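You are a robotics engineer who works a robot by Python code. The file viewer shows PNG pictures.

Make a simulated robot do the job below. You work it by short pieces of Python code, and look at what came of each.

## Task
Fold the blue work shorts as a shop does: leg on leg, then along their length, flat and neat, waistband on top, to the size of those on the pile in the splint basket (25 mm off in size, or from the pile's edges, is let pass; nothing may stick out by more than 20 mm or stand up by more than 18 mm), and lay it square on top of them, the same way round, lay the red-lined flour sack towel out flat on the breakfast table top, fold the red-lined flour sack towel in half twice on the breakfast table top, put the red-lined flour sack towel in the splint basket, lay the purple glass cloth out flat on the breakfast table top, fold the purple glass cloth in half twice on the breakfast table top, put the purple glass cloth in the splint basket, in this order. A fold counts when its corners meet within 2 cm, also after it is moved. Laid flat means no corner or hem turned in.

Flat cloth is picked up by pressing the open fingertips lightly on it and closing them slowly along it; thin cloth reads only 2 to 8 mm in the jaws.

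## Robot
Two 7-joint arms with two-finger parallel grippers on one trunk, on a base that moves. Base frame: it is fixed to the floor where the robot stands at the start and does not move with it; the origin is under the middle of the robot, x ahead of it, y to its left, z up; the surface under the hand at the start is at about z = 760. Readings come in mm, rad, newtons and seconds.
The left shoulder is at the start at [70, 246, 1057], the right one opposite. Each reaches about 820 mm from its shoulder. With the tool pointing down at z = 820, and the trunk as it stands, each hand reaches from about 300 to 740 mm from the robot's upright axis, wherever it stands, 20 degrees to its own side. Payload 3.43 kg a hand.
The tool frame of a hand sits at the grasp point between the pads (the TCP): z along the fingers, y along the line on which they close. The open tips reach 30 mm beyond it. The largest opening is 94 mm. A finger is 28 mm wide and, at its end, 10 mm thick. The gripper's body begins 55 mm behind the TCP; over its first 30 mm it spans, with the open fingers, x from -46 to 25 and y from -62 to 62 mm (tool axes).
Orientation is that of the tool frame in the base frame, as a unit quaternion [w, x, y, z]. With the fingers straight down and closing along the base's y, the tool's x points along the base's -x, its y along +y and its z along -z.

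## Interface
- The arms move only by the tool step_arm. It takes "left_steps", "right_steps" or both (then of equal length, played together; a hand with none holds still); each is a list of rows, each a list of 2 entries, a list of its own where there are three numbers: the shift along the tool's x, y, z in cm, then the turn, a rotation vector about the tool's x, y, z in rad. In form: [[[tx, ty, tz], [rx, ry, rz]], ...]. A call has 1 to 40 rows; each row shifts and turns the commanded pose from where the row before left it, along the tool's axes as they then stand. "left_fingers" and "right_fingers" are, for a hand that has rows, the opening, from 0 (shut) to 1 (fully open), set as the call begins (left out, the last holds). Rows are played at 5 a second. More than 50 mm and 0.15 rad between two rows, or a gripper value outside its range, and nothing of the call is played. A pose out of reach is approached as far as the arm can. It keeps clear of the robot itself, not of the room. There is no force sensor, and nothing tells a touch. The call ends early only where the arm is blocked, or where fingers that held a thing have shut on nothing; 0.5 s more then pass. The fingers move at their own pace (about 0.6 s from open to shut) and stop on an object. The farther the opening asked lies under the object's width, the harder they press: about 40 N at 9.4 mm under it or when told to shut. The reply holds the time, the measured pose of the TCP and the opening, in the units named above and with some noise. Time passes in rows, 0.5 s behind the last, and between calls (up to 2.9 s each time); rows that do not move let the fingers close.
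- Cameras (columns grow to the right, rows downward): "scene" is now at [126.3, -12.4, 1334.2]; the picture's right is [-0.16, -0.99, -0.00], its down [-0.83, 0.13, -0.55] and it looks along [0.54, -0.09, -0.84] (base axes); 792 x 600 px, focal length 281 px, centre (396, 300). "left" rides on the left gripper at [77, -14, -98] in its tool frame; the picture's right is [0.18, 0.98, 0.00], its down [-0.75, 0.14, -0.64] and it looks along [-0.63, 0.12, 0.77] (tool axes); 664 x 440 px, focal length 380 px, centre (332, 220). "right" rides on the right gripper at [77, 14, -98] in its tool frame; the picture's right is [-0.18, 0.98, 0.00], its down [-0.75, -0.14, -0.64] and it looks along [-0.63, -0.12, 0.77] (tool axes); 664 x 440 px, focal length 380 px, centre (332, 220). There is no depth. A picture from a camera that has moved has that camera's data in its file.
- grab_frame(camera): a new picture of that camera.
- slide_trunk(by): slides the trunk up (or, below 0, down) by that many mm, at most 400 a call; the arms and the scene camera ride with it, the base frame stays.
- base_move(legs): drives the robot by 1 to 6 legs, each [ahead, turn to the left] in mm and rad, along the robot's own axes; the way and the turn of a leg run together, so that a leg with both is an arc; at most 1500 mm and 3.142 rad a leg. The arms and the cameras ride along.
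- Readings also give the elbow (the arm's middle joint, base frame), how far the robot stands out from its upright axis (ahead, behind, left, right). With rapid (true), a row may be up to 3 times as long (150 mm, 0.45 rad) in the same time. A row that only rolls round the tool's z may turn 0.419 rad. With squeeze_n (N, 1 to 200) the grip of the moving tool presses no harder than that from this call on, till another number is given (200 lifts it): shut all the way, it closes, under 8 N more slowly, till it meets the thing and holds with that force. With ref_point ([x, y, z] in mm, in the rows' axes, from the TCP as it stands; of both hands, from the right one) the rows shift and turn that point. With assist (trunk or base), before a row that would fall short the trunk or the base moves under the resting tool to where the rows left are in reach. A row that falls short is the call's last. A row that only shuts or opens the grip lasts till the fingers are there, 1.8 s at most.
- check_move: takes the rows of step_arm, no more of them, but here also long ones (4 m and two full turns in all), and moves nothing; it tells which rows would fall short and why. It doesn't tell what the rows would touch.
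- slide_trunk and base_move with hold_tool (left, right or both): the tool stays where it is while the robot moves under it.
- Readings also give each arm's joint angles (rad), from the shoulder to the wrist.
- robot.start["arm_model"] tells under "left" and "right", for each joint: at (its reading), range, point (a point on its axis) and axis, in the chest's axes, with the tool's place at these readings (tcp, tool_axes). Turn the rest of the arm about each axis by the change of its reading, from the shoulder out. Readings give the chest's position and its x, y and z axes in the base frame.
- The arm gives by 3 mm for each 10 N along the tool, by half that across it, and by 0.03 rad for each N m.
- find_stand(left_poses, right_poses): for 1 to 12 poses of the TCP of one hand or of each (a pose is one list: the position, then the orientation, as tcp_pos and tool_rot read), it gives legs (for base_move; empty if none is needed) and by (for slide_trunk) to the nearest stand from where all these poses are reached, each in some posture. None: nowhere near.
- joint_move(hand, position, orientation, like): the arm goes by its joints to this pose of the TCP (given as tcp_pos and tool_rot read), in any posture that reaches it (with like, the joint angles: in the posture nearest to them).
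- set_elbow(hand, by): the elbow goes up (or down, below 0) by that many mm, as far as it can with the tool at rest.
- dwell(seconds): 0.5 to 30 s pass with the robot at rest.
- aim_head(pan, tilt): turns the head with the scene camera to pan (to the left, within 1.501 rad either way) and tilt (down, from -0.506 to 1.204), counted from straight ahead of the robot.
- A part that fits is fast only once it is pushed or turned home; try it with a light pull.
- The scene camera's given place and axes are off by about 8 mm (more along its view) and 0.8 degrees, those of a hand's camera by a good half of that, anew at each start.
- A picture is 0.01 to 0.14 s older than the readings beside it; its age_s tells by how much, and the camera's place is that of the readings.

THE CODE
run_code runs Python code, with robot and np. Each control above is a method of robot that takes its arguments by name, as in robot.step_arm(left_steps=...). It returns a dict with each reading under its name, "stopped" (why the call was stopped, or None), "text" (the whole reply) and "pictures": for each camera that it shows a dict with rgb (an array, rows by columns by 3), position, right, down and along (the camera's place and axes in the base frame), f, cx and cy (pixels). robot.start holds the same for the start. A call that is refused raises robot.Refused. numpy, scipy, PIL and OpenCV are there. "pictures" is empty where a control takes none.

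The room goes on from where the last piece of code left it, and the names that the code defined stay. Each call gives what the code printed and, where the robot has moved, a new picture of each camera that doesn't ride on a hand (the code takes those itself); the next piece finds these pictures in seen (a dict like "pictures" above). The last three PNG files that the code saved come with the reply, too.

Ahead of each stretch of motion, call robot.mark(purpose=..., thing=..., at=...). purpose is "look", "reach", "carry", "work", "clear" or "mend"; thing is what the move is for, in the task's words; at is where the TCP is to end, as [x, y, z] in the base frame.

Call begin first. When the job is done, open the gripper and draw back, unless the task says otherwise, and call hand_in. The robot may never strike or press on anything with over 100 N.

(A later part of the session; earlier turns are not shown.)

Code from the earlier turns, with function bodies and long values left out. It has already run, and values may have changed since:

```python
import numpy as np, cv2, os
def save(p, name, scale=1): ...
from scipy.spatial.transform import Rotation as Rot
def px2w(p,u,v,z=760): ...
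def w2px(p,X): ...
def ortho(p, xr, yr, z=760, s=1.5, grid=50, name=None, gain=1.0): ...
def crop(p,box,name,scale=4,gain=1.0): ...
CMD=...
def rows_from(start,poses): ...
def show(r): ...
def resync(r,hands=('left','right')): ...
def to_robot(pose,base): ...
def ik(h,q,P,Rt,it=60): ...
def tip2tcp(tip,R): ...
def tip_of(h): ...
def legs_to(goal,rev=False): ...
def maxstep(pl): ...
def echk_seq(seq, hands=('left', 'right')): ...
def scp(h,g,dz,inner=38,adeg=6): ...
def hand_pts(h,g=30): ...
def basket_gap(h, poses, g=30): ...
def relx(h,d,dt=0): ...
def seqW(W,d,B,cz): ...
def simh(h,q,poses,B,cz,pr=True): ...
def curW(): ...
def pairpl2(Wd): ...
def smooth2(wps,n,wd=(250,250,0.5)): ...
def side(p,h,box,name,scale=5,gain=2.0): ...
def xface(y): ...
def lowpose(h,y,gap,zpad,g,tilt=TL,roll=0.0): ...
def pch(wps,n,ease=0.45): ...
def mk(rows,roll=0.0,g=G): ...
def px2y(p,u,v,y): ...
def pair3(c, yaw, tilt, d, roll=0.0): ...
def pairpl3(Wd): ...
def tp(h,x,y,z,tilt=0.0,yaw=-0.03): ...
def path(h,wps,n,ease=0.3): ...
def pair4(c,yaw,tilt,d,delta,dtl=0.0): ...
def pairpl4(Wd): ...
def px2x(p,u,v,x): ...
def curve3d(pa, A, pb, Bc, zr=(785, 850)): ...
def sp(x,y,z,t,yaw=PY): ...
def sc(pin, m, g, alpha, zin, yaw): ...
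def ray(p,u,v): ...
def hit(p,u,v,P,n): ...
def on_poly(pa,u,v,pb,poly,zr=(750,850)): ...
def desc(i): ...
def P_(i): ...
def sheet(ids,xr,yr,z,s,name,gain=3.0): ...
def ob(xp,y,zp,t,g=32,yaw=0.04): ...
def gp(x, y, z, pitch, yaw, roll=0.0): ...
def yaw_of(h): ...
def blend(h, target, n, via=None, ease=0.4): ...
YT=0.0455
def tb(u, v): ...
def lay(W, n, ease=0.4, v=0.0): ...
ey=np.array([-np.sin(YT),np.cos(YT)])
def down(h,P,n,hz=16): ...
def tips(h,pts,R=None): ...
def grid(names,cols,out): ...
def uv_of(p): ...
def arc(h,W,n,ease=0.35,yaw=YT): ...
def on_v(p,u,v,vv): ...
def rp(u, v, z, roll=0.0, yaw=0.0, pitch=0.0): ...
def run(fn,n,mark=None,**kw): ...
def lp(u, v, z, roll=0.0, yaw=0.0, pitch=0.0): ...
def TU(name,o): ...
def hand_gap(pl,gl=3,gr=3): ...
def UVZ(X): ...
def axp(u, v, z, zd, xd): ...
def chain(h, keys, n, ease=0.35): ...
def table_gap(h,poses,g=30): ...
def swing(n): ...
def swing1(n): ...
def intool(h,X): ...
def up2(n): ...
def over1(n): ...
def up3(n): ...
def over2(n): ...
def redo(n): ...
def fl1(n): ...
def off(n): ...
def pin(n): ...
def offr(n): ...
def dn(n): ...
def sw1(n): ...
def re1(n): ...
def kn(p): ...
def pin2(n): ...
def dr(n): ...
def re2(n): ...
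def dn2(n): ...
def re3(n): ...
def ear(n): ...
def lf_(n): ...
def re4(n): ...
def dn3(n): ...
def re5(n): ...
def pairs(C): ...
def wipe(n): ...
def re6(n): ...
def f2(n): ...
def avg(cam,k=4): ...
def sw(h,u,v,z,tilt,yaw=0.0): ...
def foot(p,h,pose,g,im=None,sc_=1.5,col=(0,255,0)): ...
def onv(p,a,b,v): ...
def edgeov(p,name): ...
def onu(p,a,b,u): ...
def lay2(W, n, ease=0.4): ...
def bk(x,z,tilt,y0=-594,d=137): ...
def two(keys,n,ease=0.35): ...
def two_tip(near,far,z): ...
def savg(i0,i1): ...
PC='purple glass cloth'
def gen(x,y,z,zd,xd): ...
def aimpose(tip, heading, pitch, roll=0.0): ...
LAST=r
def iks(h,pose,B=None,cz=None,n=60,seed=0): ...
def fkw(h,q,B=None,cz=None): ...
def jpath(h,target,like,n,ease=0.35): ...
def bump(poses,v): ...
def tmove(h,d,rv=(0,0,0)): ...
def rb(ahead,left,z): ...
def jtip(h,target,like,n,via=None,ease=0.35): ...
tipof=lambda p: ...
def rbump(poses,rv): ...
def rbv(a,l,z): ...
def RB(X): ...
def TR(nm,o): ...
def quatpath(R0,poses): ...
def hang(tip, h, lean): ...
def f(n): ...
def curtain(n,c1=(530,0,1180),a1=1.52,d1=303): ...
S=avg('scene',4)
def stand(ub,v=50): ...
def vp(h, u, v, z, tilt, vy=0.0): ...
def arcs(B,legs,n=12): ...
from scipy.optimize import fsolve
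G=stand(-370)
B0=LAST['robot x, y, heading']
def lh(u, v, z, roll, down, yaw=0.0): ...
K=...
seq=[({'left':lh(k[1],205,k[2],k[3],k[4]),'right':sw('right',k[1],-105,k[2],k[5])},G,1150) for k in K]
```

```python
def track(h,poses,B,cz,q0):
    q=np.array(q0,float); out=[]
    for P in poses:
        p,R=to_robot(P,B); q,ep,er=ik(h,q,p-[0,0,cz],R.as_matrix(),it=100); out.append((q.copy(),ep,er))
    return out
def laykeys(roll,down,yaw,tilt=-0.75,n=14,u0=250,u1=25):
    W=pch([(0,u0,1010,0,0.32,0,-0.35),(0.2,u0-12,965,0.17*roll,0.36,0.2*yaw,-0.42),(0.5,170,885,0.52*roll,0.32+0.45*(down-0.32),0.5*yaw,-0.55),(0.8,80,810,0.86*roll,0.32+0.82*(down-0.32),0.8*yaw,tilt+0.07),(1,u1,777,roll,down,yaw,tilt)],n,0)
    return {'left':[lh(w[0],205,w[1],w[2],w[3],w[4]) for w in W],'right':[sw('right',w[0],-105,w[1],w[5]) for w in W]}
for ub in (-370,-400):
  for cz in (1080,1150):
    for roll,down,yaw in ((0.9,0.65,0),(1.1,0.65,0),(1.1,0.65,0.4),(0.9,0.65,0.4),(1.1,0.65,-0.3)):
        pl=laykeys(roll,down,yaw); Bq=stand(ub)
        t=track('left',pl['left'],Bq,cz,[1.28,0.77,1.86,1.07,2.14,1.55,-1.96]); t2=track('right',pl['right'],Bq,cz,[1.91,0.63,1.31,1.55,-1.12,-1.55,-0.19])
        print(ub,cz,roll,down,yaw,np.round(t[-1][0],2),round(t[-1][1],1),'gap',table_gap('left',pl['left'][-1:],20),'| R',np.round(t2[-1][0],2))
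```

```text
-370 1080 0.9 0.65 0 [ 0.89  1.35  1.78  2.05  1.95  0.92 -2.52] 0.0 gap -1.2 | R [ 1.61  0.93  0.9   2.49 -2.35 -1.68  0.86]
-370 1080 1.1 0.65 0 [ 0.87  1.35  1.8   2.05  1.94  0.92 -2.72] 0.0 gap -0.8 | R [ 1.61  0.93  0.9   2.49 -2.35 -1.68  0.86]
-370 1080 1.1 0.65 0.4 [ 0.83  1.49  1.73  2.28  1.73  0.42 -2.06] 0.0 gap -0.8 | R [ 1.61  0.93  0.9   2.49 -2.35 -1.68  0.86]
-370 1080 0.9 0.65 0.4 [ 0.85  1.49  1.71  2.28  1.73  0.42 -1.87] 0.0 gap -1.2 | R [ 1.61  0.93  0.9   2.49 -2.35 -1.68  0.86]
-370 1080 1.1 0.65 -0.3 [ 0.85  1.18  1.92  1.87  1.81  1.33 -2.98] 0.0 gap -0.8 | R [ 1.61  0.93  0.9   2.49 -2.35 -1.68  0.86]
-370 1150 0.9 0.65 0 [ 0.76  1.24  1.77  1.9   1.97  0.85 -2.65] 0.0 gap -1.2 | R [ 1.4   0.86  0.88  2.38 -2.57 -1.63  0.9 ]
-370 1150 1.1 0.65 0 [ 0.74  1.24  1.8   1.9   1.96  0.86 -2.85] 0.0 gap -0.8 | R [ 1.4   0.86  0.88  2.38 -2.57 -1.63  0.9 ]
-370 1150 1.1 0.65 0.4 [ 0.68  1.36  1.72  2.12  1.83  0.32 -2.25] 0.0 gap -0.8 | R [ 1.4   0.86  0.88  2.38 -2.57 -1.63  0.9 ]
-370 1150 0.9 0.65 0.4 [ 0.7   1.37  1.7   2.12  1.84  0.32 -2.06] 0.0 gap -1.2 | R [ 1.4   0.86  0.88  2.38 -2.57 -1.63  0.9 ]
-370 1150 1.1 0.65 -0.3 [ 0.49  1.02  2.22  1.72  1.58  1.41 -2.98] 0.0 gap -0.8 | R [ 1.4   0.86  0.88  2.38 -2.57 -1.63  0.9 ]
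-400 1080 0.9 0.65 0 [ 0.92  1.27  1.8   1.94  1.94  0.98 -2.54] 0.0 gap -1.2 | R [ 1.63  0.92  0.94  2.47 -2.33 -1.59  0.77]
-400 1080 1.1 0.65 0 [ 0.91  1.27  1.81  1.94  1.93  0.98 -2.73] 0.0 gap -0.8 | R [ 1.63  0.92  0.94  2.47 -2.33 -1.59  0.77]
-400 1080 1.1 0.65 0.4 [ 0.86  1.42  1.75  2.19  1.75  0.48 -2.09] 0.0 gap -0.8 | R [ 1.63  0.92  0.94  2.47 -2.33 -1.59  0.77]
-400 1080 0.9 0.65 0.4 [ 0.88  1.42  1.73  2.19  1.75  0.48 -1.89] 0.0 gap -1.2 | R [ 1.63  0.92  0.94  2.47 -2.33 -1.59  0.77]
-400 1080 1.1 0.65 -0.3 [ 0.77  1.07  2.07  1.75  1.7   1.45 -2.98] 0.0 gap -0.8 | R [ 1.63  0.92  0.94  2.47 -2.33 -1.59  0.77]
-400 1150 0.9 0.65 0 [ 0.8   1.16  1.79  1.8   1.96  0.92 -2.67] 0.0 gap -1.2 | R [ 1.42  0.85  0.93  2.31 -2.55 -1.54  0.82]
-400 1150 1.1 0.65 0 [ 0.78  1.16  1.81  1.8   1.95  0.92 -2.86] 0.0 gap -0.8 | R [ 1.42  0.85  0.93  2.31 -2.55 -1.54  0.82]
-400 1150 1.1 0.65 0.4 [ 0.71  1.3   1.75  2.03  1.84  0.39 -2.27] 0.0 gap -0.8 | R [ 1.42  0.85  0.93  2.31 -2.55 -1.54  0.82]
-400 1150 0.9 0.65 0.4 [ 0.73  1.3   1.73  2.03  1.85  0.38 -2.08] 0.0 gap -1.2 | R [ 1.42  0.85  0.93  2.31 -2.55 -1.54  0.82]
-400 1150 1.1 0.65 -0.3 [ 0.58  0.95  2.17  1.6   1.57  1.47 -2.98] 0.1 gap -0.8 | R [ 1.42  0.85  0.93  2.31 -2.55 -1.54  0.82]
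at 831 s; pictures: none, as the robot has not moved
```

```python
def both(u,z,tilt,vy,d=310,v0=50): return {'left':vp('left',u,v0+d/2,z,tilt,vy),'right':vp('right',u,v0-d/2,z,tilt,vy)}
for ub in (-360,-385,-420):
  for cz in (1110,1160):
    for vy in (0.4,0.6):
        Bq=stand(ub); pl=laykeys(1.05,0.65,0.4,n=4)
        seq=[({'left':lh(250,205,1010,0,0.32),'right':sw('right',250,-105,1010,-0.35)},Bq,cz)]+[({h:pl[h][i] for h in pl},Bq,cz) for i in range(4)]
        seq+=[(both(-10,850,-1.0,vy),Bq,cz),(both(-40,745,-1.35,vy),Bq,cz),(both(-8,761,-1.46,vy),Bq,cz),(both(40,840,-0.7,vy),Bq,cz),(both(130,825,0.0,vy),Bq,cz),(both(195,780,0.4,vy),Bq,cz)]
        print(ub,cz,vy,echk_seq(seq)[:420])
```

```text
-360 1110 0.4 left hand would fall short: row 6, 7, 8, 9 (row 6: joint 4 at its end (1 is at the shoulder); short by 54.0 mm and 1.868 rad; another posture of the arm reaches the last pose; with assist the robot looks for a place from which the rows are in reach)
right hand would fall short: row 6, 7, 9, 10, 11 (row 6: joint 4 at its end (1 is at the shoulder); short by 77.0 mm and 0.471 rad; another posture of the arm reaches the
-360 1110 0.6 left hand would fall short: row 6, 7, 8, 9, 10 (row 6: joint 4 at its end (1 is at the shoulder); short by 51.0 mm and 1.798 rad; another posture of the arm reaches the last pose; with assist the robot looks for a place from which the rows are in reach)
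right hand would fall short: row 6, 7, 9, 10, 11 (row 6: joint 4 at its end (1 is at the shoulder); short by 76.0 mm and 0.628 rad; another posture of the arm reaches
-360 1160 0.4 left hand would fall short: row 6, 7 (row 6: joint 4 at its end (1 is at the shoulder); short by 39.0 mm and 1.292 rad; another posture of the arm reaches the last pose; with assist the robot looks for a place from which the rows are in reach)
right hand would fall short: row 6, 9, 10, 11 (row 6: joint 4, 5 at its end (1 is at the shoulder); short by 42.0 mm and 0.244 rad; another posture of the arm reaches the last 
-360 1160 0.6 left hand would fall short: row 6 (row 6: joint 4 at its end (1 is at the shoulder); short by 26.0 mm and 0.873 rad; another posture of the arm reaches the last pose; with assist the robot looks for a place from which the rows are in reach)
right hand would fall short: row 6, 9, 10, 11 (row 6: joint 4, 5 at its end (1 is at the shoulder); short by 38.0 mm and 0.314 rad; another posture of the arm reaches the last pos
-385 1110 0.4 left hand would fall short: row 6, 7, 8, 9 (row 6: joint 4 at its end (1 is at the shoulder); short by 45.0 mm and 1.518 rad; another posture of the arm reaches the last pose; with assist the robot looks for a place from which the rows are in reach)
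right hand would fall short: row 6, 7, 9, 10, 11 (row 6: joint 4 at its end (1 is at the shoulder); short by 64.0 mm and 0.384 rad; another posture of the arm reaches the
-385 1110 0.6 left hand would fall short: row 6, 7 (row 6: joint 4 at its end (1 is at the shoulder); short by 39.0 mm and 1.414 rad; another posture of the arm reaches the last pose; with assist the robot looks for a place from which the rows are in reach)
right hand would fall short: row 6, 7, 8, 9 (row 6: joint 4 at its end (1 is at the shoulder); short by 63.0 mm and 0.524 rad; another posture of the arm reaches the last pose;
-385 1160 0.4 left hand would fall short: row 6 (row 6: joint 4 at its end (1 is at the shoulder); short by 26.0 mm and 0.855 rad; another posture of the arm reaches the last pose; with assist the robot looks for a place from which the rows are in reach)
right hand would fall short: row 6, 9, 10, 11 (row 6: joint 4, 5 at its end (1 is at the shoulder); short by 24.0 mm and 0.122 rad; another posture of the arm reaches the last pos
-385 1160 0.6 right hand would fall short: row 6, 9, 10, 11 (row 6: the arm would meet the robot's body; short by 27.0 mm and 0.244 rad; another posture of the arm reaches the last pose; with assist the robot looks for a place from which the rows are in reach)
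-420 1110 0.4 left hand would fall short: row 6, 7, 11 (row 6: joint 4 at its end (1 is at the shoulder); short by 29.0 mm and 0.96 rad; the last pose is in reach with the trunk moved by -100.0 mm; with assist the robot looks for a place from which the rows are in reach)
right hand would fall short: row 6, 7, 8, 9, 11 (row 6: joint 4 at its end (1 is at the shoulder); short by 39.0 mm and 0.227 rad; the last pose is in reach with 
-420 1110 0.6 left hand would fall short: row 6, 11 (row 6: joint 4 at its end (1 is at the shoulder); short by 14.0 mm and 0.436 rad; the last pose is in reach with the trunk moved by -50.0 mm; with assist the robot looks for a place from which the rows are in reach)
right hand would fall short: row 6, 7, 8, 9, 11 (row 6: joint 4, 5 at its end (1 is at the shoulder); short by 30.0 mm and 0.244 rad; the last pose is in reach with 
-420 1160 0.4 left hand would fall short: row 11 (row 11: the arm is stretched; short by 15.0 mm and 0.07 rad; the last pose is in reach with the trunk moved by -150.0 mm; with assist the robot looks for a place from which the rows are in reach)
right hand would fall short: row 11 (row 11: the arm is stretched; short by 16.0 mm and 0.07 rad; the last pose is in reach with the trunk moved by -150.0 mm; with assist the robot looks f
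-420 1160 0.6 left hand would fall short: row 11 (row 11: the arm is stretched; short by 15.0 mm and 0.07 rad; the last pose is in reach with the trunk moved by -100.0 mm; with assist the robot looks for a place from which the rows are in reach)
right hand would fall short: row 11 (row 11: the arm is stretched; short by 16.0 mm and 0.07 rad; the last pose is in reach with the trunk moved by -100.0 mm; with assist the robot looks f
at 831 s; pictures: scene
```

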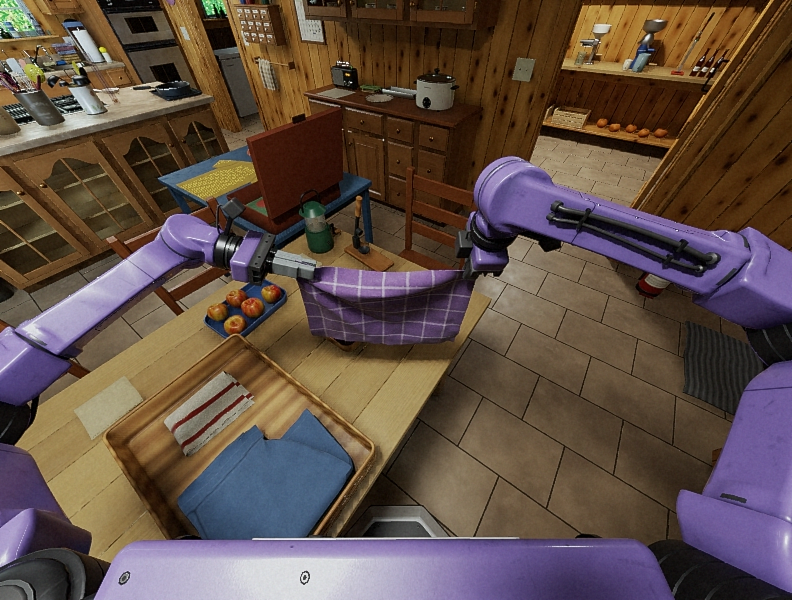

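```python
G=stand(-425); B0=LAST['robot x, y, heading']; print(np.round(G,3))
for t1 in (-0.45,-0.55,-0.65):
    t2=G[2]-B0[2]-t1
    d=fsolve(lambda d:arcs(B0,[[d[0],t1],[d[1],t2]])[-1,:2]-G[:2],[-400,-100]); print(t1,np.round(d),t2)
t1=-0.55; t2=G[2]-B0[2]-t1
d=fsolve(lambda d:arcs(B0,[[d[0],t1],[d[1],t2]])[-1,:2]-G[:2],[-400,-100])
A=arcs(B0,[[d[0],t1],[d[1],t2]]); print(np.round(A[::3],2))
robot.mark(purpose='carry',thing=PC,at=[*map(float,np.round(tb(105,-101))),1200.0])
r=robot.base_move(legs=[[float(d[0]),t1],[float(d[1]),float(t2)]]); LAST=r; resync(r); show(r); Bh=r['robot x, y, heading'][2]
print(np.round(uv_of(r['robot x, y, heading'][:2])))
```

```text
[-152.584  -69.383    0.046]
-0.45 [-574.  -17.] 1.3935
-0.55 [-517.  -88.] 1.4935
-0.65 [-459. -160.] 1.5935000000000001
[[  80.23 -557.4    -0.94]
 [  11.81 -447.83   -1.08]
 [ -40.95 -329.92   -1.22]
 [ -77.04 -205.89   -1.36]
 [ -92.85 -113.77   -1.32]
 [-102.03  -93.95   -0.95]
 [-117.82  -78.84   -0.58]
 [-138.02  -70.53   -0.2 ]]
t 838.1 stopped None base [-151.2, -53.8, 0.025] chest z 1253
 left [ 375.6  140.4 1198.3] err [0. 0. 0.] rot err 0.000 w 6.5 j [ 1.38  1.11  1.83  1.62  2.28  1.34 -1.68] elbow [61.0, 446.0, 1232.0]
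 right [ 374.7 -191.2 1201.9] err [0. 0. 0.] rot err 0.000 w 2.0 j [ 1.94  0.8   1.51  1.88 -0.99 -1.84  0.09] elbow [139.0, -479.0, 1333.0]
[-423.   66.]
at 839 s; pictures: scene
```

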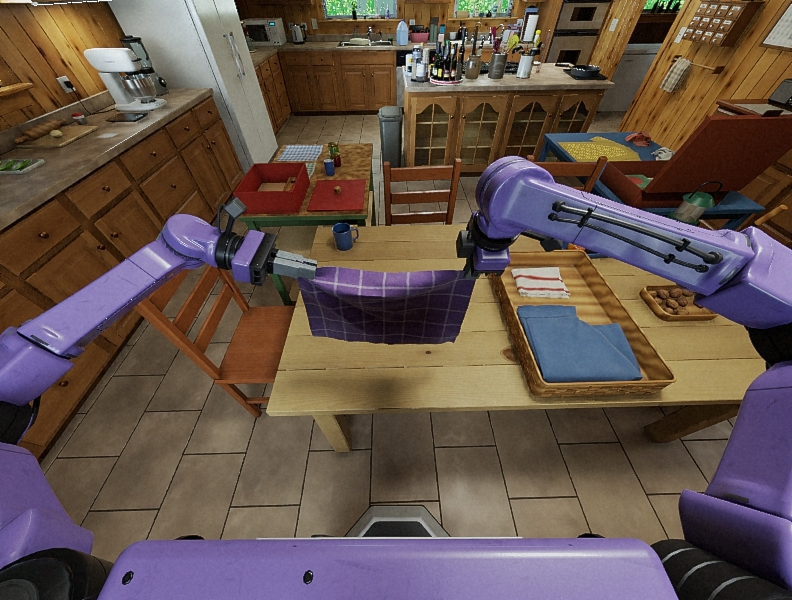

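```python
robot.mark(purpose='carry',thing=PC,at=[*map(float,np.round(tb(295,-93))),1050.0])
r=robot.slide_trunk(by=-85); LAST=r; resync(r); show(r)
print(np.round([*uv_of(tip_of('left')),tip_of('left')[2]]),np.round([*uv_of(tip_of('right')),tip_of('right')[2]]))
V0=60
tl=lh(292,V0+154,1046,0.0,0.32,0.33); tr=sw('right',295,V0-153,1032,-0.45)
r=run(lambda n:{'left':blend('left',tl,n),'right':blend('right',tr,n)},13,('carry',PC))
```

```text
t 841.0 stopped None base [-151.2, -53.8, 0.025] chest z 1169
 left [ 375.2  140.1 1113.9] err [0. 0. 0.] rot err 0.000 w 6.5 j [ 1.38  1.11  1.83  1.62  2.28  1.34 -1.68] elbow [61.0, 446.0, 1147.0]
 right [ 374.2 -191.1 1117.8] err [0. 0. 0.] rot err 0.000 w 2.0 j [ 1.94  0.8   1.51  1.88 -0.99 -1.84  0.09] elbow [139.0, -479.0, 1248.0]
[ 111.  207. 1104.] [ 106.  -96. 1090.]
13 rows {'left': (17.1, 0.033), 'right': (18.4, 0.009)}
t 844.7 stopped None base [-151.2, -53.8, 0.025] chest z 1168
 left [ 547.   152.9 1054.7] err [ 1.2 -0.7 -0.7] rot err 0.003 w 6.5 j [ 1.36  0.69  1.8   0.94  2.26  1.19 -1.71] elbow [148.0, 363.1, 1125.0]
 right [ 560.9 -180.8 1057.4] err [ 0.8 -0.7 -1.6] rot err 0.005 w 2.0 j [ 1.7   0.41  1.53  1.08 -1.3  -1.53 -0.43] elbow [204.0, -377.0, 1204.0]
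at 845 s; pictures: scene
```

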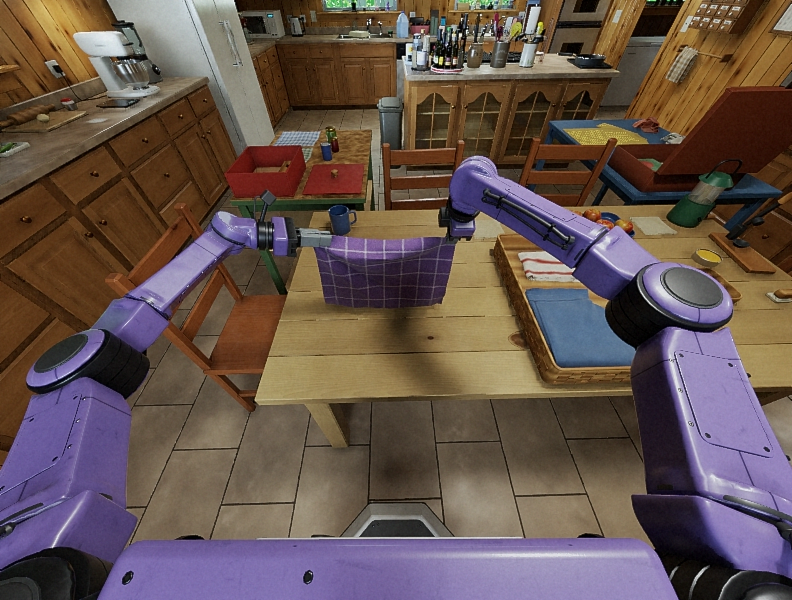

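```python
S=avg('scene',4); crop(S,(290,215,490,335),'c.png',5,1.3)
Rp=avg('right',3); save(Rp,'r.png'); Lp=avg('left',3); save(Lp,'l.png')
```

```text
at 847 s; pictures: c.png, r.png, l.png
```

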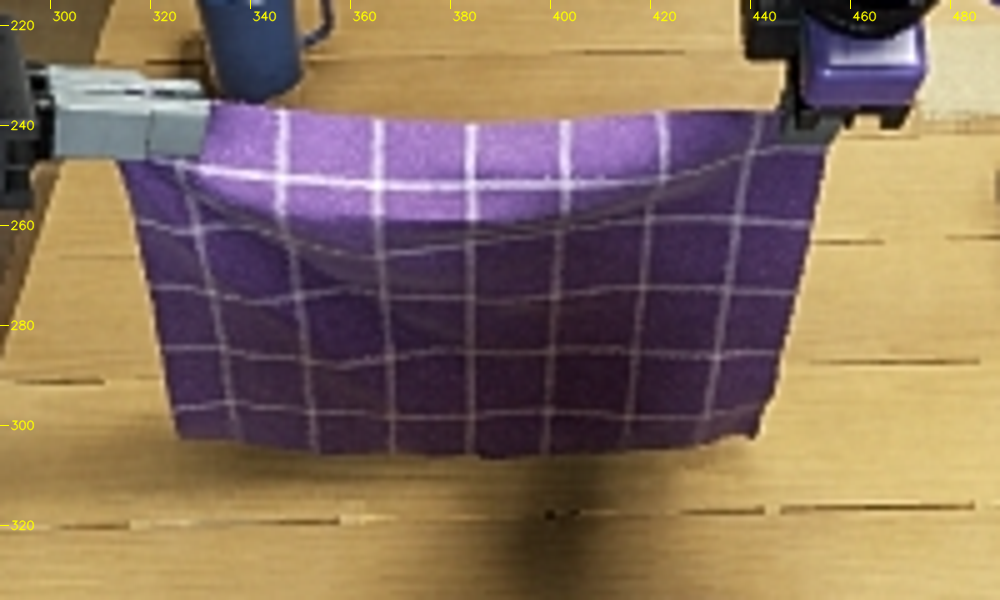

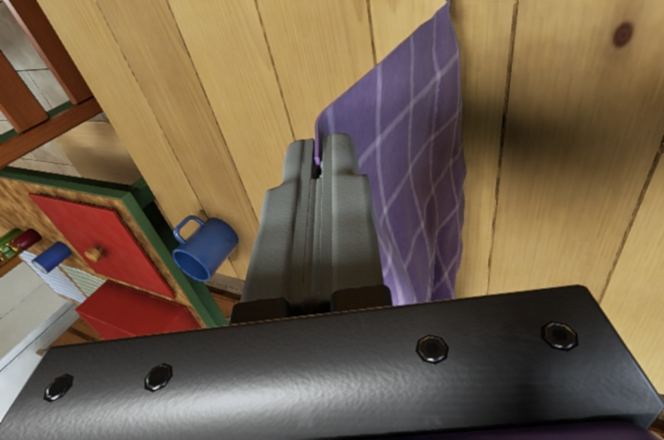

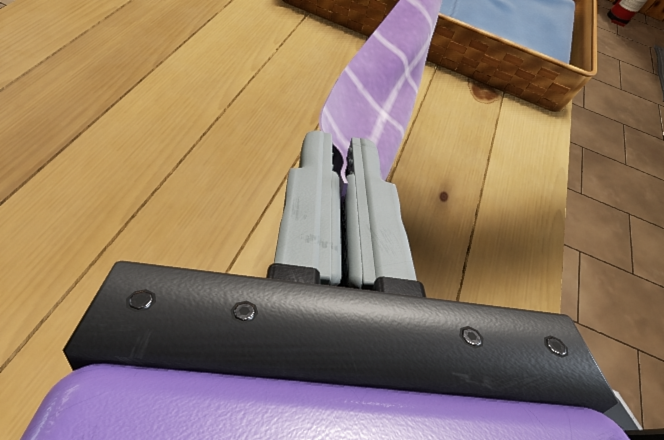

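```python
X=TU('BL',[(S,325.4,302.4),(Rp,447,3)])
def laypl(W,n,ease=0.35):
    # rows: t, uL,vL,zL,roll,down,yaw, uR,vR,zR,tilt
    W=pch(W,n,ease)
    return {'left':[lh(*w[:6]) for w in W],'right':[sw('right',*w[6:]) for w in W]}
W1=[(0,292,V0+154,1046,0.0,0.32,0.33,295,V0-153,1032,-0.45),
    (0.25,232,V0+154.5,985,0.2,0.36,0.35,237,V0-153.5,972,-0.5),
    (0.6,142,V0+155,887,0.6,0.5,0.38,150,V0-154,875,-0.6),
    (1,55,V0+155.5,803,1.0,0.62,0.4,65,V0-154.5,793,-0.72)]
pl=laypl(W1,20); print(maxstep(pl)); print(robot.check_move(**{h+'_steps':rows_from(CMD[h],pl[h]) for h in pl})['text'])
print(table_gap('left',pl['left'],7),table_gap('right',pl['right'],3))
```

```text
BL [278.8  83.6 816.3] [180.8 180.8]
{'left': (np.float64(22.9), np.float64(0.076)), 'right': (np.float64(23.5), np.float64(0.018))}
every row is in reach
29.0 26.7
at 847 s; pictures: scene
```

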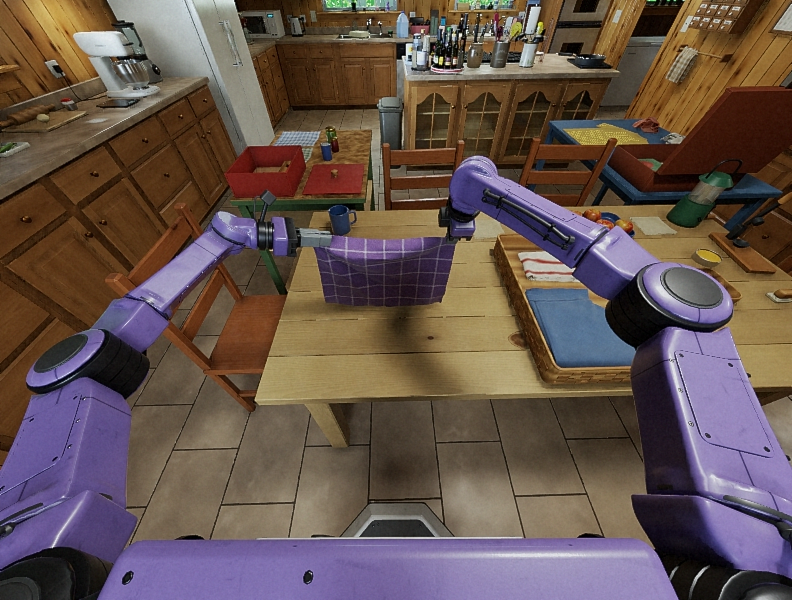

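```python
X=TU('BR',[(S,440.6,302.4),(Rp,447,3)])
X=TU('BL',[(S,325.4,302.4),(Rp,447,3)])
for q in [(325.4,302.4),(385,306.5),(440.6,302.4)]:
    for z in (780,800):
        print(q,z,np.round(uv_of(px2w(S,*q,z))))
```

```text
BR [307.3 -92.9 775.1] [3.4 3.4]
BL [278.8  83.6 816.3] [180.8 180.8]
(325.4, 302.4) 780 [310. 282.]
(325.4, 302.4) 800 [293. 275.]
(385, 306.5) 780 [288.  87.]
(385, 306.5) 800 [271.  86.]
(440.6, 302.4) 780 [300. -94.]
(440.6, 302.4) 800 [283. -90.]
at 847 s; pictures: none, as the robot has not moved
```

```python
for h in ('left','right'): print(h,np.round(w2px(S,tip_of(h))[0],1))
print(S['position'],S['right'],S['down'],S['along'])
for q in [(255.5,404),(270,365),(300,255),(400,400),(600,393)]: print(np.round(uv_of(px2w(S,*q,760))))
```

```text
left [330.3 238.2]
right [451.3 239.8]
[ -21.03555362  -57.29942107 1471.34745822] [ 0.02683697 -0.99960353 -0.00851788] [-0.7510377  -0.0145387  -0.66009923] [ 0.65971369  0.02411231 -0.75113011]
[-13. 417.]
[ 98. 410.]
[579. 425.]
[-10.  47.]
[  -3. -474.]
at 847 s; pictures: none, as the robot has not moved
```

```python
r=run(lambda n:laypl(W1,n),20,('work',PC))
S=avg('scene',4); ortho(S,(230,680),(-300,260),z=762,s=2,name='o.png',gain=1.2)
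Rp=avg('right',3); save(Rp,'r.png'); Lp=avg('left',3); save(Lp,'l.png')
```

```text
20 rows {'left': (22.9, 0.076), 'right': (23.5, 0.018)}
t 851.3 stopped None base [-151.2, -53.8, 0.025] chest z 1167
 left [309.5 139.1 820. ] err [ 0.6 -0.7 -0.4] rot err 0.002 w 6.5 j [ 0.84  1.22  1.69  1.9   2.    0.44 -2.29] elbow [5.0, 459.0, 1085.0]
 right [ 324.  -192.7  814.3] err [ 0.3 -0.4 -1.3] rot err 0.005 w 2.0 j [ 1.28  0.87  1.19  2.13 -2.48 -1.36  0.51] elbow [127.0, -496.0, 1098.0]
at 852 s; pictures: scene, o.png, r.png, l.png
```

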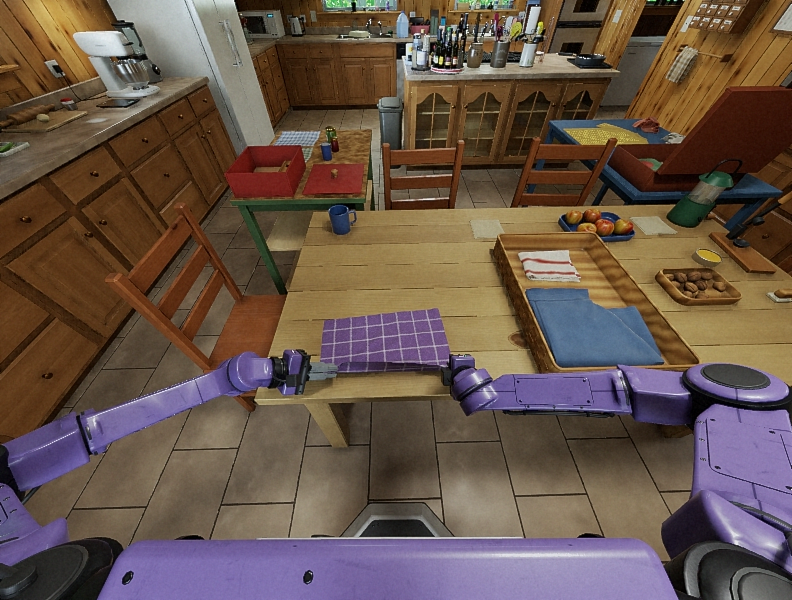

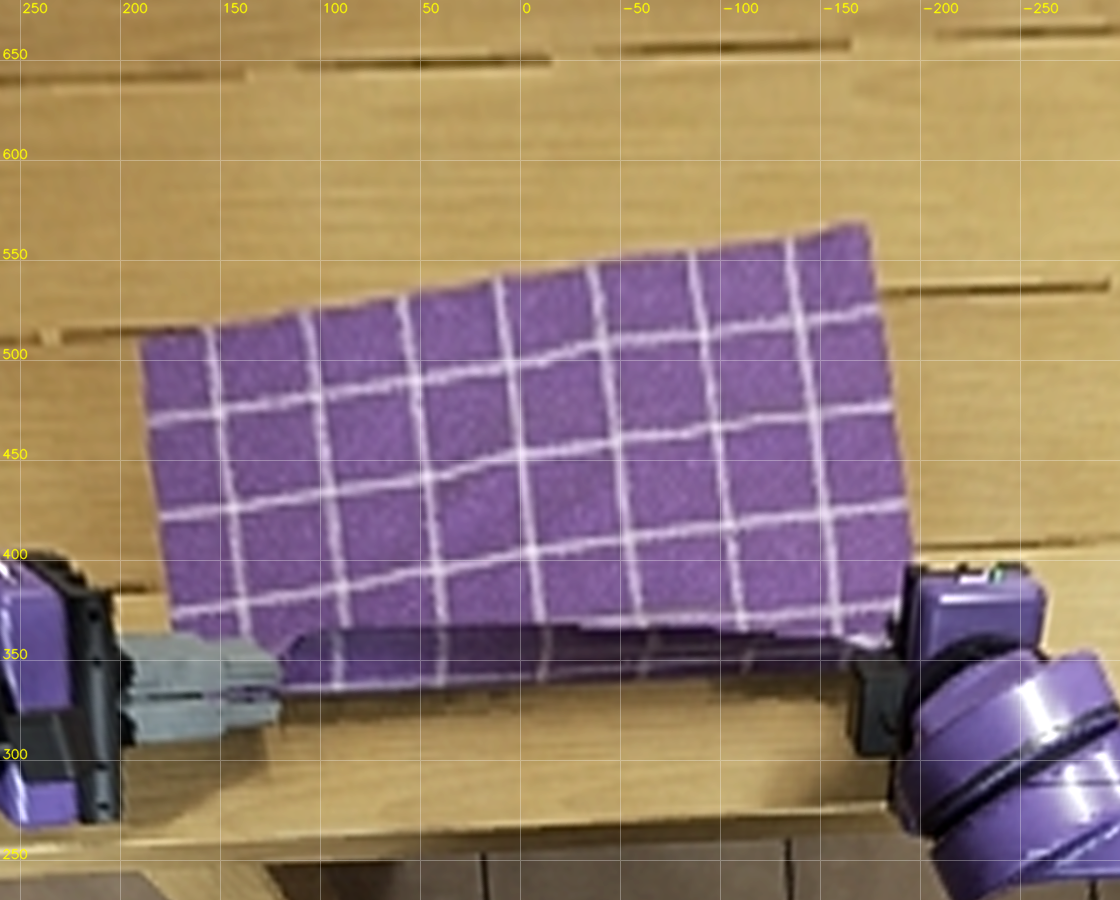

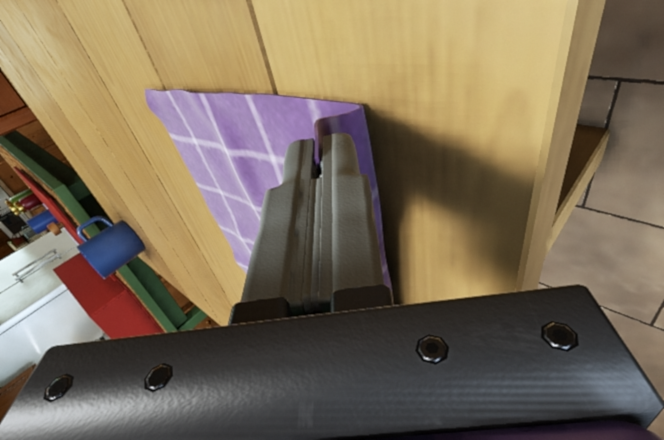

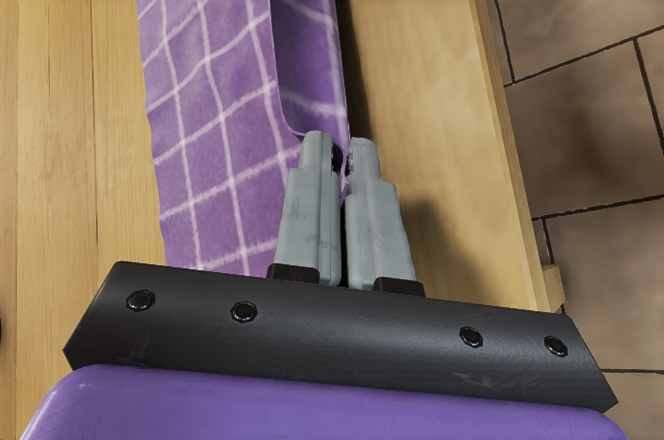

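```python
crop(S,(300,295,480,395),'c.png',6,1.5); crop(Lp,(200,0,420,220),'l.png',4,1.2); crop(Rp,(260,70,420,230),'r.png',5,1.3)
```

```text
at 852 s; pictures: c.png, l.png, r.png
```

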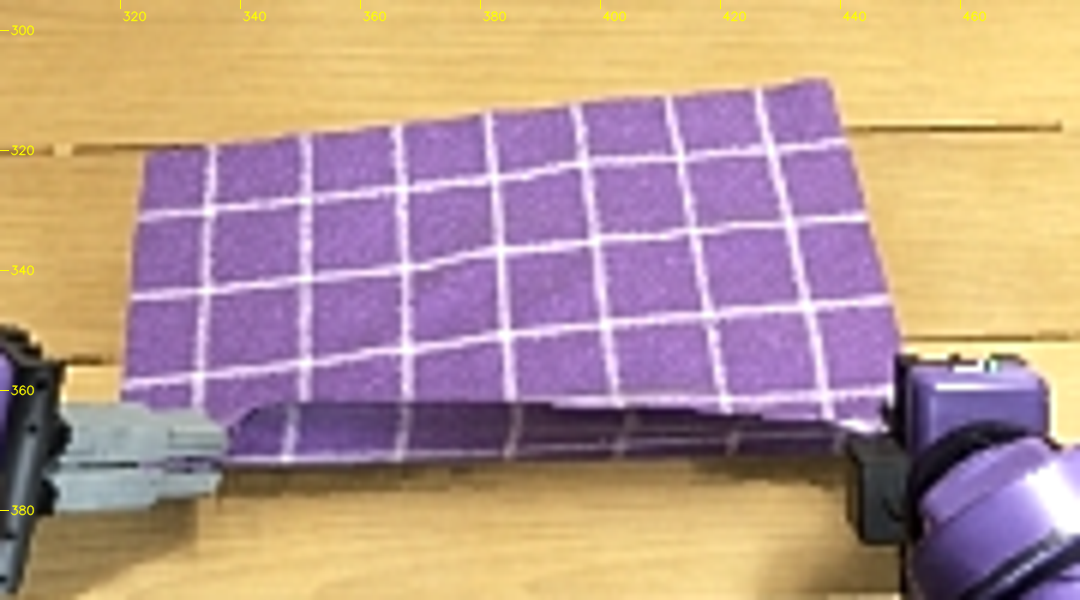

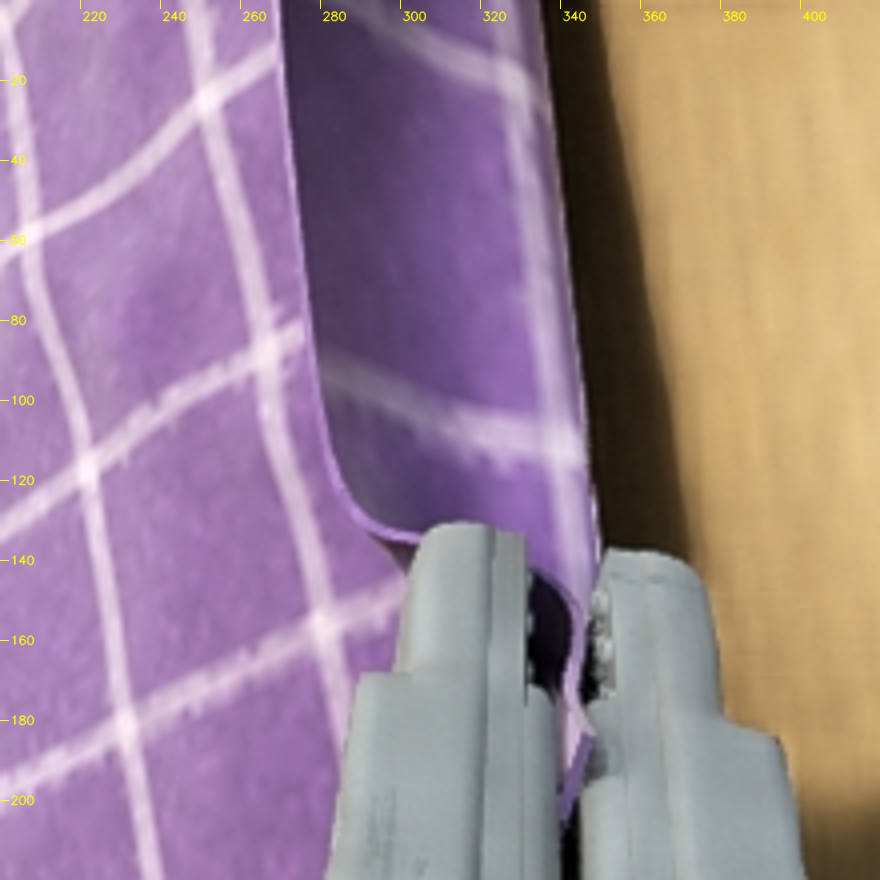

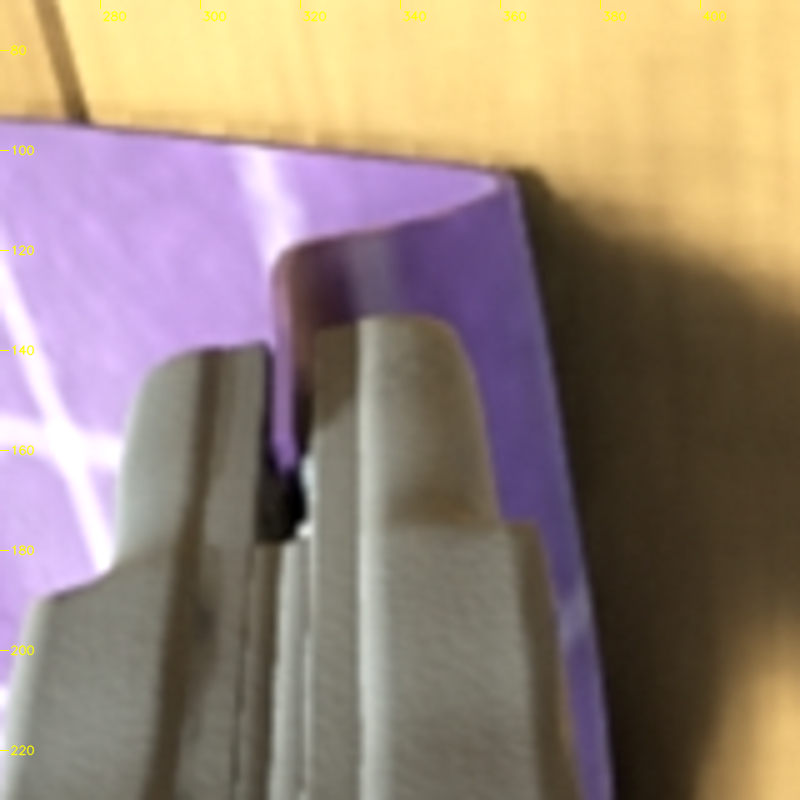

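```python
def la(u,v,z,r,beta,alpha=0.0):
    # left hand along the held hem. r>0: the cloth leans toward the robot; beta: tail lifted off the cloth's upper face; alpha>0: tool turned into the cloth's body
    up=np.array([-np.sin(r),0,np.cos(r)]); n=np.array([np.cos(r),0,np.sin(r)])*(1 if r>=0 else -1); hd=np.array([0,-1.,0])
    z0=np.cos(alpha)*hd-np.sin(alpha)*up; x0=np.cos(alpha)*up+np.sin(alpha)*hd
    return axp(u,v,z,np.cos(beta)*z0-np.sin(beta)*n,x0)
B=LAST['robot x, y, heading']
for cz in (1060,1167):
  for v in (215,140):
    for r_,be,al in ((0.9,0.5,0),(1.1,0.55,0),(1.3,0.62,0),(1.1,0.55,0.15),(1.3,0.62,0.15)):
        P=la(45,v,795,r_,be,al); o=[x for x in iks('left',P,B,cz,n=30) if x[0][6]<-1.5 and x[0][5]>0.2]
        print(cz,v,r_,be,al,'gap',table_gap('left',[P],20),[np.round(x[0],2).tolist() for x in o[:3]])
```

```text
1060 215 0.9 0.5 0 gap -4.3 [[0.57, 0.82, 2.48, 1.47, 1.56, 1.85, -2.98]]
1060 215 1.1 0.55 0 gap 6.6 []
1060 215 1.3 0.62 0 gap 17.1 []
1060 215 1.1 0.55 0.15 gap 14.0 [[1.25, 1.15, 1.54, 1.71, 2.16, 1.2, -2.95], [0.48, 0.94, 2.54, 1.71, 1.54, 1.57, -2.83]]
1060 215 1.3 0.62 0.15 gap 17.6 [[1.34, 1.2, 1.46, 1.82, 2.11, 1.05, -2.97], [0.46, 1.0, 2.55, 1.82, 1.51, 1.44, -2.86]]
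1060 140 0.9 0.5 0 gap -4.3 [[1.07, 0.88, 1.73, 1.52, 2.12, 1.38, -2.9], [0.59, 0.68, 2.45, 1.52, 1.5, 1.72, -2.81]]
1060 140 1.1 0.55 0 gap 6.6 [[1.14, 0.93, 1.67, 1.62, 2.09, 1.25, -2.95], [0.57, 0.71, 2.48, 1.62, 1.43, 1.66, -2.87]]
1060 140 1.3 0.62 0 gap 17.1 [[1.24, 0.98, 1.59, 1.73, 2.04, 1.11, -2.95], [0.57, 0.77, 2.46, 1.73, 1.37, 1.55, -2.89]]
1060 140 1.1 0.55 0.15 gap 14.0 [[1.18, 1.01, 1.63, 1.75, 2.07, 1.06, -2.73], [1.7, 0.92, 0.98, 1.75, 2.59, 0.89, -2.98], [0.52, 0.77, 2.5, 1.75, 1.4, 1.5, -2.64]]
1060 140 1.3 0.62 0.15 gap 17.6 [[1.28, 1.05, 1.53, 1.85, 2.0, 0.92, -2.72], [0.51, 0.82, 2.48, 1.85, 1.33, 1.4, -2.67], [1.79, 0.94, 0.91, 1.85, 2.53, 0.73, -2.98]]
1167 215 0.9 0.5 0 gap -4.3 []
1167 215 1.1 0.55 0 gap 6.6 []
1167 215 1.3 0.62 0 gap 17.1 []
1167 215 1.1 0.55 0.15 gap 14.0 []
1167 215 1.3 0.62 0.15 gap 17.6 []
1167 140 0.9 0.5 0 gap -4.3 []
1167 140 1.1 0.55 0 gap 6.6 []
1167 140 1.3 0.62 0 gap 17.1 []
1167 140 1.1 0.55 0.15 gap 14.0 [[1.0, 0.87, 1.6, 1.53, 2.12, 1.0, -2.95], [0.44, 0.68, 2.41, 1.53, 1.41, 1.41, -2.86]]
1167 140 1.3 0.62 0.15 gap 17.6 [[1.09, 0.92, 1.5, 1.65, 2.09, 0.82, -2.95], [0.41, 0.73, 2.41, 1.65, 1.33, 1.29, -2.87]]
at 852 s; pictures: none, as the robot has not moved
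```

```python
def laypl2(W,n,ease=0.35):
    # rows: t, uL,vL,zL,r,beta,alpha, uR,vR,zR,tilt
    W=pch(W,n,ease)
    return {'left':[la(*w[:6]) for w in W],'right':[sw('right',*w[6:]) for w in W]}
V0=40
def lrow(t,uL,zL,r,be,al,uR,zR,tilt,d=318):
    d=d-14*abs(np.sin(al)); return (t,uL,V0+d/2,zL,r,be,al,uR,V0-d/2,zR,tilt)
for aend,bend,rend in ((0.2,0.55,1.2),(0.3,0.55,1.2),(0.4,0.55,1.2),(0.3,0.5,1.0),(0.4,0.45,1.0)):
    W2=[lrow(0,308,1036,0.3,-0.42,-0.05,306,1033,-0.5),
        lrow(0.2,255,1000,0.5,-0.15,-0.05,254,997,-0.55),
        lrow(0.5,145,915,0.75,0.1,0.0,145,910,-0.65),
        lrow(0.8,65,828,0.9*rend,0.7*bend,0.6*aend,65,820,-0.72),
        lrow(1,35,790,rend,bend,aend,34,778,-0.75)]
    pl=laypl2(W2,10); st={'left':la(*W2[0][1:7]),'right':sw('right',*W2[0][7:])}
    mid={'left':la(170,V0+157,950,0.5,0,0.2),'right':sw('right',170,V0-157,945,-0.6)}
    txt=robot.check_move(**{h+'_steps':rows_from(CMD[h],[mid[h],st[h]]+pl[h]) for h in pl})['text']
    print(aend,bend,rend,table_gap('left',pl['left'],20),txt[:200])
    t=track('left',[mid['left'],st['left']]+pl['left'],B,1167,LAST['left_joint angles']); print(np.round([x[0][6] for x in t],2),np.round([x[0][3] for x in t],2))
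```

```text
0.2 0.55 1.2 11.4 left hand would fall short: row 8, 9, 10 (row 8: joint 3, 7 at its end (1 is at the shoulder); short by 18.0 mm and 0.07 rad; another posture of the arm reaches the last pose; with assist the robot lo
[-2.56 -2.43 -2.6  -2.8  -2.93 -2.98 -2.98 -2.98 -2.98 -2.98 -2.98 -2.95] [1.27 0.73 0.59 0.49 0.6  0.84 1.04 1.2  1.36 1.48 1.57 1.63]
0.3 0.55 1.2 11.9 left hand would fall short: row 8 (row 8: joint 3, 7 at its end (1 is at the shoulder); short by 3.0 mm and 0.017 rad; another posture of the arm reaches the last pose; with assist the robot looks for
[-2.56 -2.43 -2.6  -2.8  -2.93 -2.98 -2.98 -2.98 -2.98 -2.95 -2.87 -2.79] [1.27 0.73 0.59 0.49 0.6  0.84 1.04 1.22 1.41 1.55 1.65 1.72]
0.4 0.55 1.2 12.4 every row is in reach
[-2.56 -2.43 -2.6  -2.8  -2.93 -2.98 -2.98 -2.98 -2.95 -2.85 -2.74 -2.62] [1.27 0.73 0.59 0.49 0.6  0.84 1.04 1.24 1.47 1.62 1.73 1.8 ]
0.3 0.5 1.0 10.9 every row is in reach
[-2.56 -2.43 -2.6  -2.8  -2.94 -2.98 -2.98 -2.98 -2.94 -2.88 -2.81 -2.74] [1.27 0.73 0.59 0.49 0.6  0.84 1.04 1.2  1.36 1.47 1.56 1.62]
0.4 0.45 1.0 11.0 every row is in reach
[-2.56 -2.43 -2.6  -2.8  -2.94 -2.98 -2.98 -2.98 -2.89 -2.8  -2.7  -2.61] [1.27 0.73 0.59 0.49 0.59 0.84 1.04 1.23 1.42 1.55 1.65 1.72]
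at 852 s; pictures: scene
```

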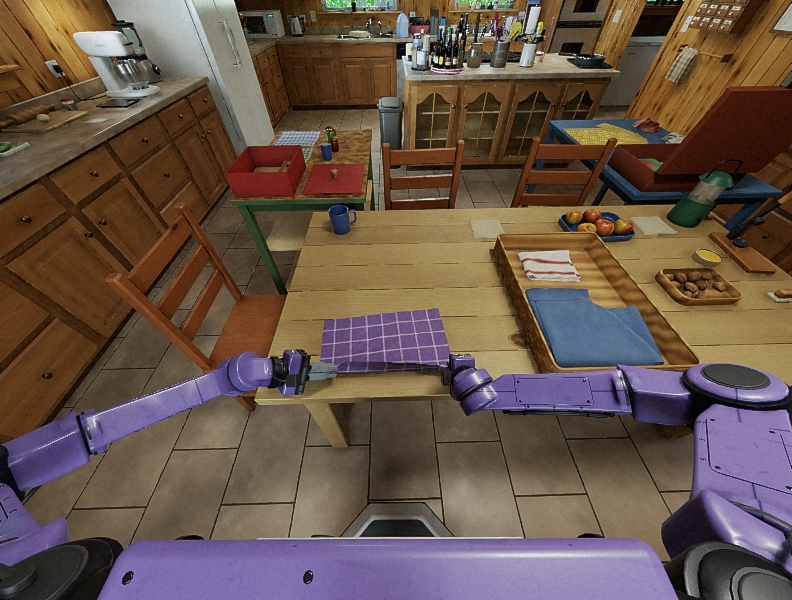

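```python
tl=la(308,V0+158.5,1038,0.3,-0.42,-0.05); tr=sw('right',306,V0-158.5,1035,-0.5)
def f(n):
    return {'left':chain('left',[(0.4,la(135,V0+166,925,0.6,0.0,0.3)),(0.75,la(240,V0+160.5,1025,0.4,-0.28,0.05)),(1,tl)],n),
            'right':chain('right',[(0.4,sw('right',142,V0-147,920,-0.62)),(0.75,sw('right',243,V0-155,1022,-0.54)),(1,tr)],n)}
pl=f(20); print([round(float(np.linalg.norm(tipof(a)-tipof(b)))) for a,b in zip(pl['left'],pl['right'])])
r=run(f,20,('mend',PC))
S=avg('scene',4); crop(S,(290,215,490,335),'c.png',5,1.3)
Rp=avg('right',3); save(Rp,'r.png'); Lp=avg('left',3); save(Lp,'l.png')
```

```text
[311, 311, 311, 311, 312, 312, 312, 313, 313, 314, 314, 315, 315, 315, 316, 316, 316, 317, 317, 317]
20 rows {'left': (26.4, 0.074), 'right': (28.3, 0.014)}
t 856.4 stopped None base [-151.2, -53.8, 0.025] chest z 1167
 left [ 560.6  138.9 1032.4] err [ 0.2 -0.2 -0.7] rot err 0.003 w 6.5 j [ 1.08  0.52  2.12  0.76  2.57  1.23 -2.4 ] elbow [150.0, 325.0, 1056.0]
 right [ 571.6 -206.3 1059.4] err [ 0.6 -1.2 -1.9] rot err 0.004 w 2.0 j [ 1.7   0.47  1.54  1.1  -1.36 -1.46 -0.49] elbow [199.0, -393.0, 1200.0]
at 858 s; pictures: scene, c.png, r.png, l.png
```

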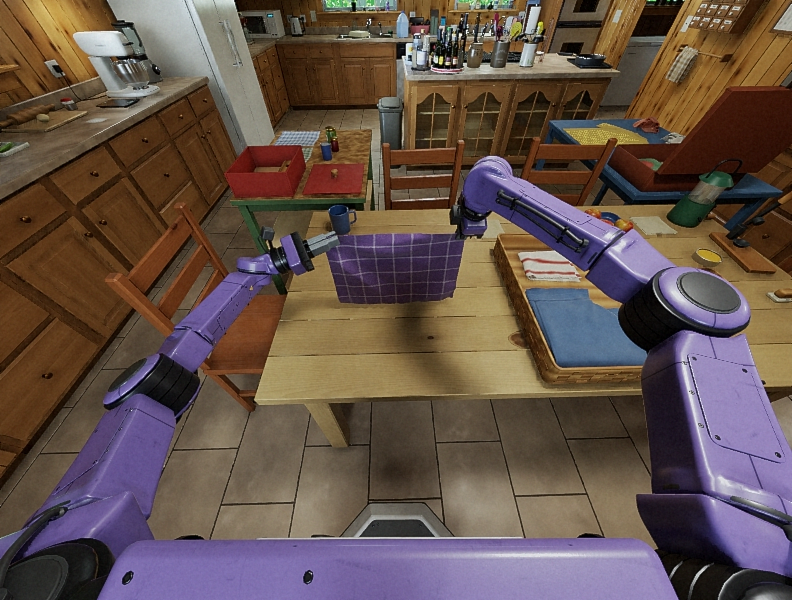

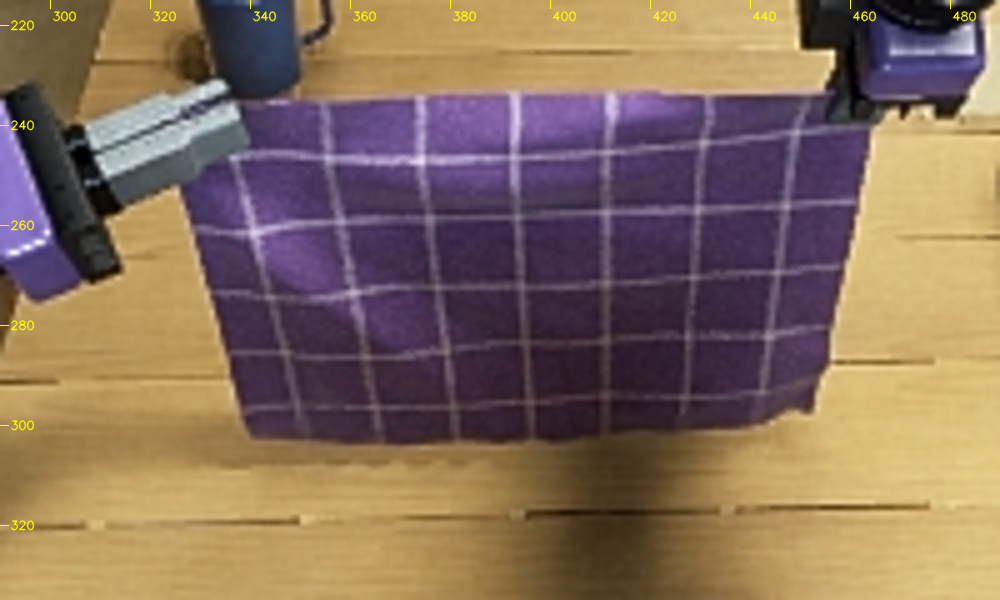

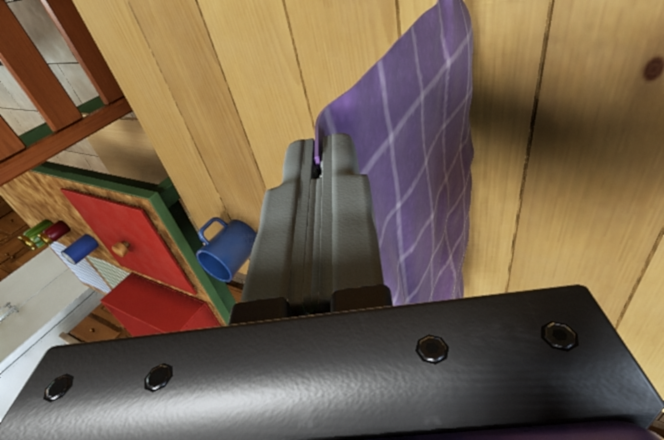

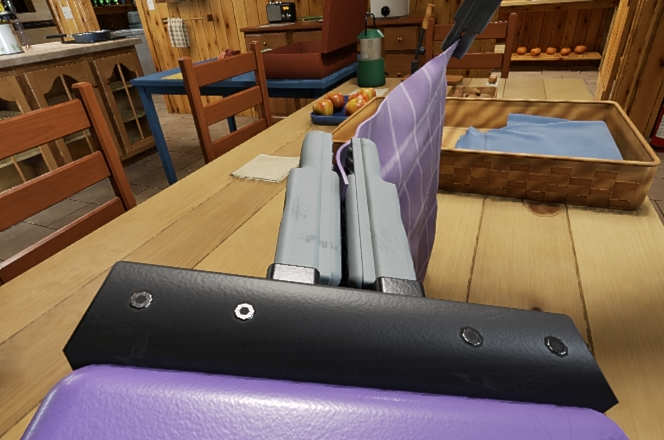

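```python
W2=[lrow(0,308,1038,0.3,-0.42,-0.05,306,1035,-0.5,317.7),
    lrow(0.22,258,998,0.45,-0.28,-0.05,256,995,-0.55,319),
    lrow(0.62,140,900,0.7,0.0,0.05,140,895,-0.66,321),
    lrow(1,52,808,0.95,0.4,0.3,52,798,-0.75,322)]
pl=laypl2(W2,22); t=track('left',pl['left'],B,1167,LAST['left_joint angles']); print(np.round([x[0][6] for x in t],2)); print(table_gap('left',pl['left'],7))
r=run(lambda n:laypl2(W2,n),22,('work',PC))
S=avg('scene',4); ortho(S,(230,680),(-300,260),z=762,s=2,name='o.png',gain=1.2)
Rp=avg('right',3); save(Rp,'r.png'); Lp=avg('left',3); save(Lp,'l.png')
```

```text
[-2.45 -2.5  -2.54 -2.6  -2.65 -2.71 -2.76 -2.81 -2.86 -2.9  -2.93 -2.97 -2.98 -2.98 -2.98 -2.98 -2.97 -2.95 -2.92 -2.88 -2.84 -2.8 ]
20.5
22 rows {'left': (20.8, 0.062), 'right': (22.4, 0.016)}
t 862.4 stopped None base [-151.2, -53.8, 0.025] chest z 1168
 left [316.3 127.3 822.5] err [ 0.2 -0.2  0.2] rot err 0.004 w 6.5 j [ 0.7   1.01  1.97  1.58  2.04  1.06 -2.83] elbow [30.0, 430.0, 1040.0]
 right [ 311.7 -217.1  819.5] err [ 0.5  0.3 -0.5] rot err 0.007 w 2.0 j [ 1.24  0.98  1.2   2.2  -2.57 -1.34  0.49] elbow [103.0, -518.0, 1100.0]
at 863 s; pictures: scene, o.png, r.png, l.png
```

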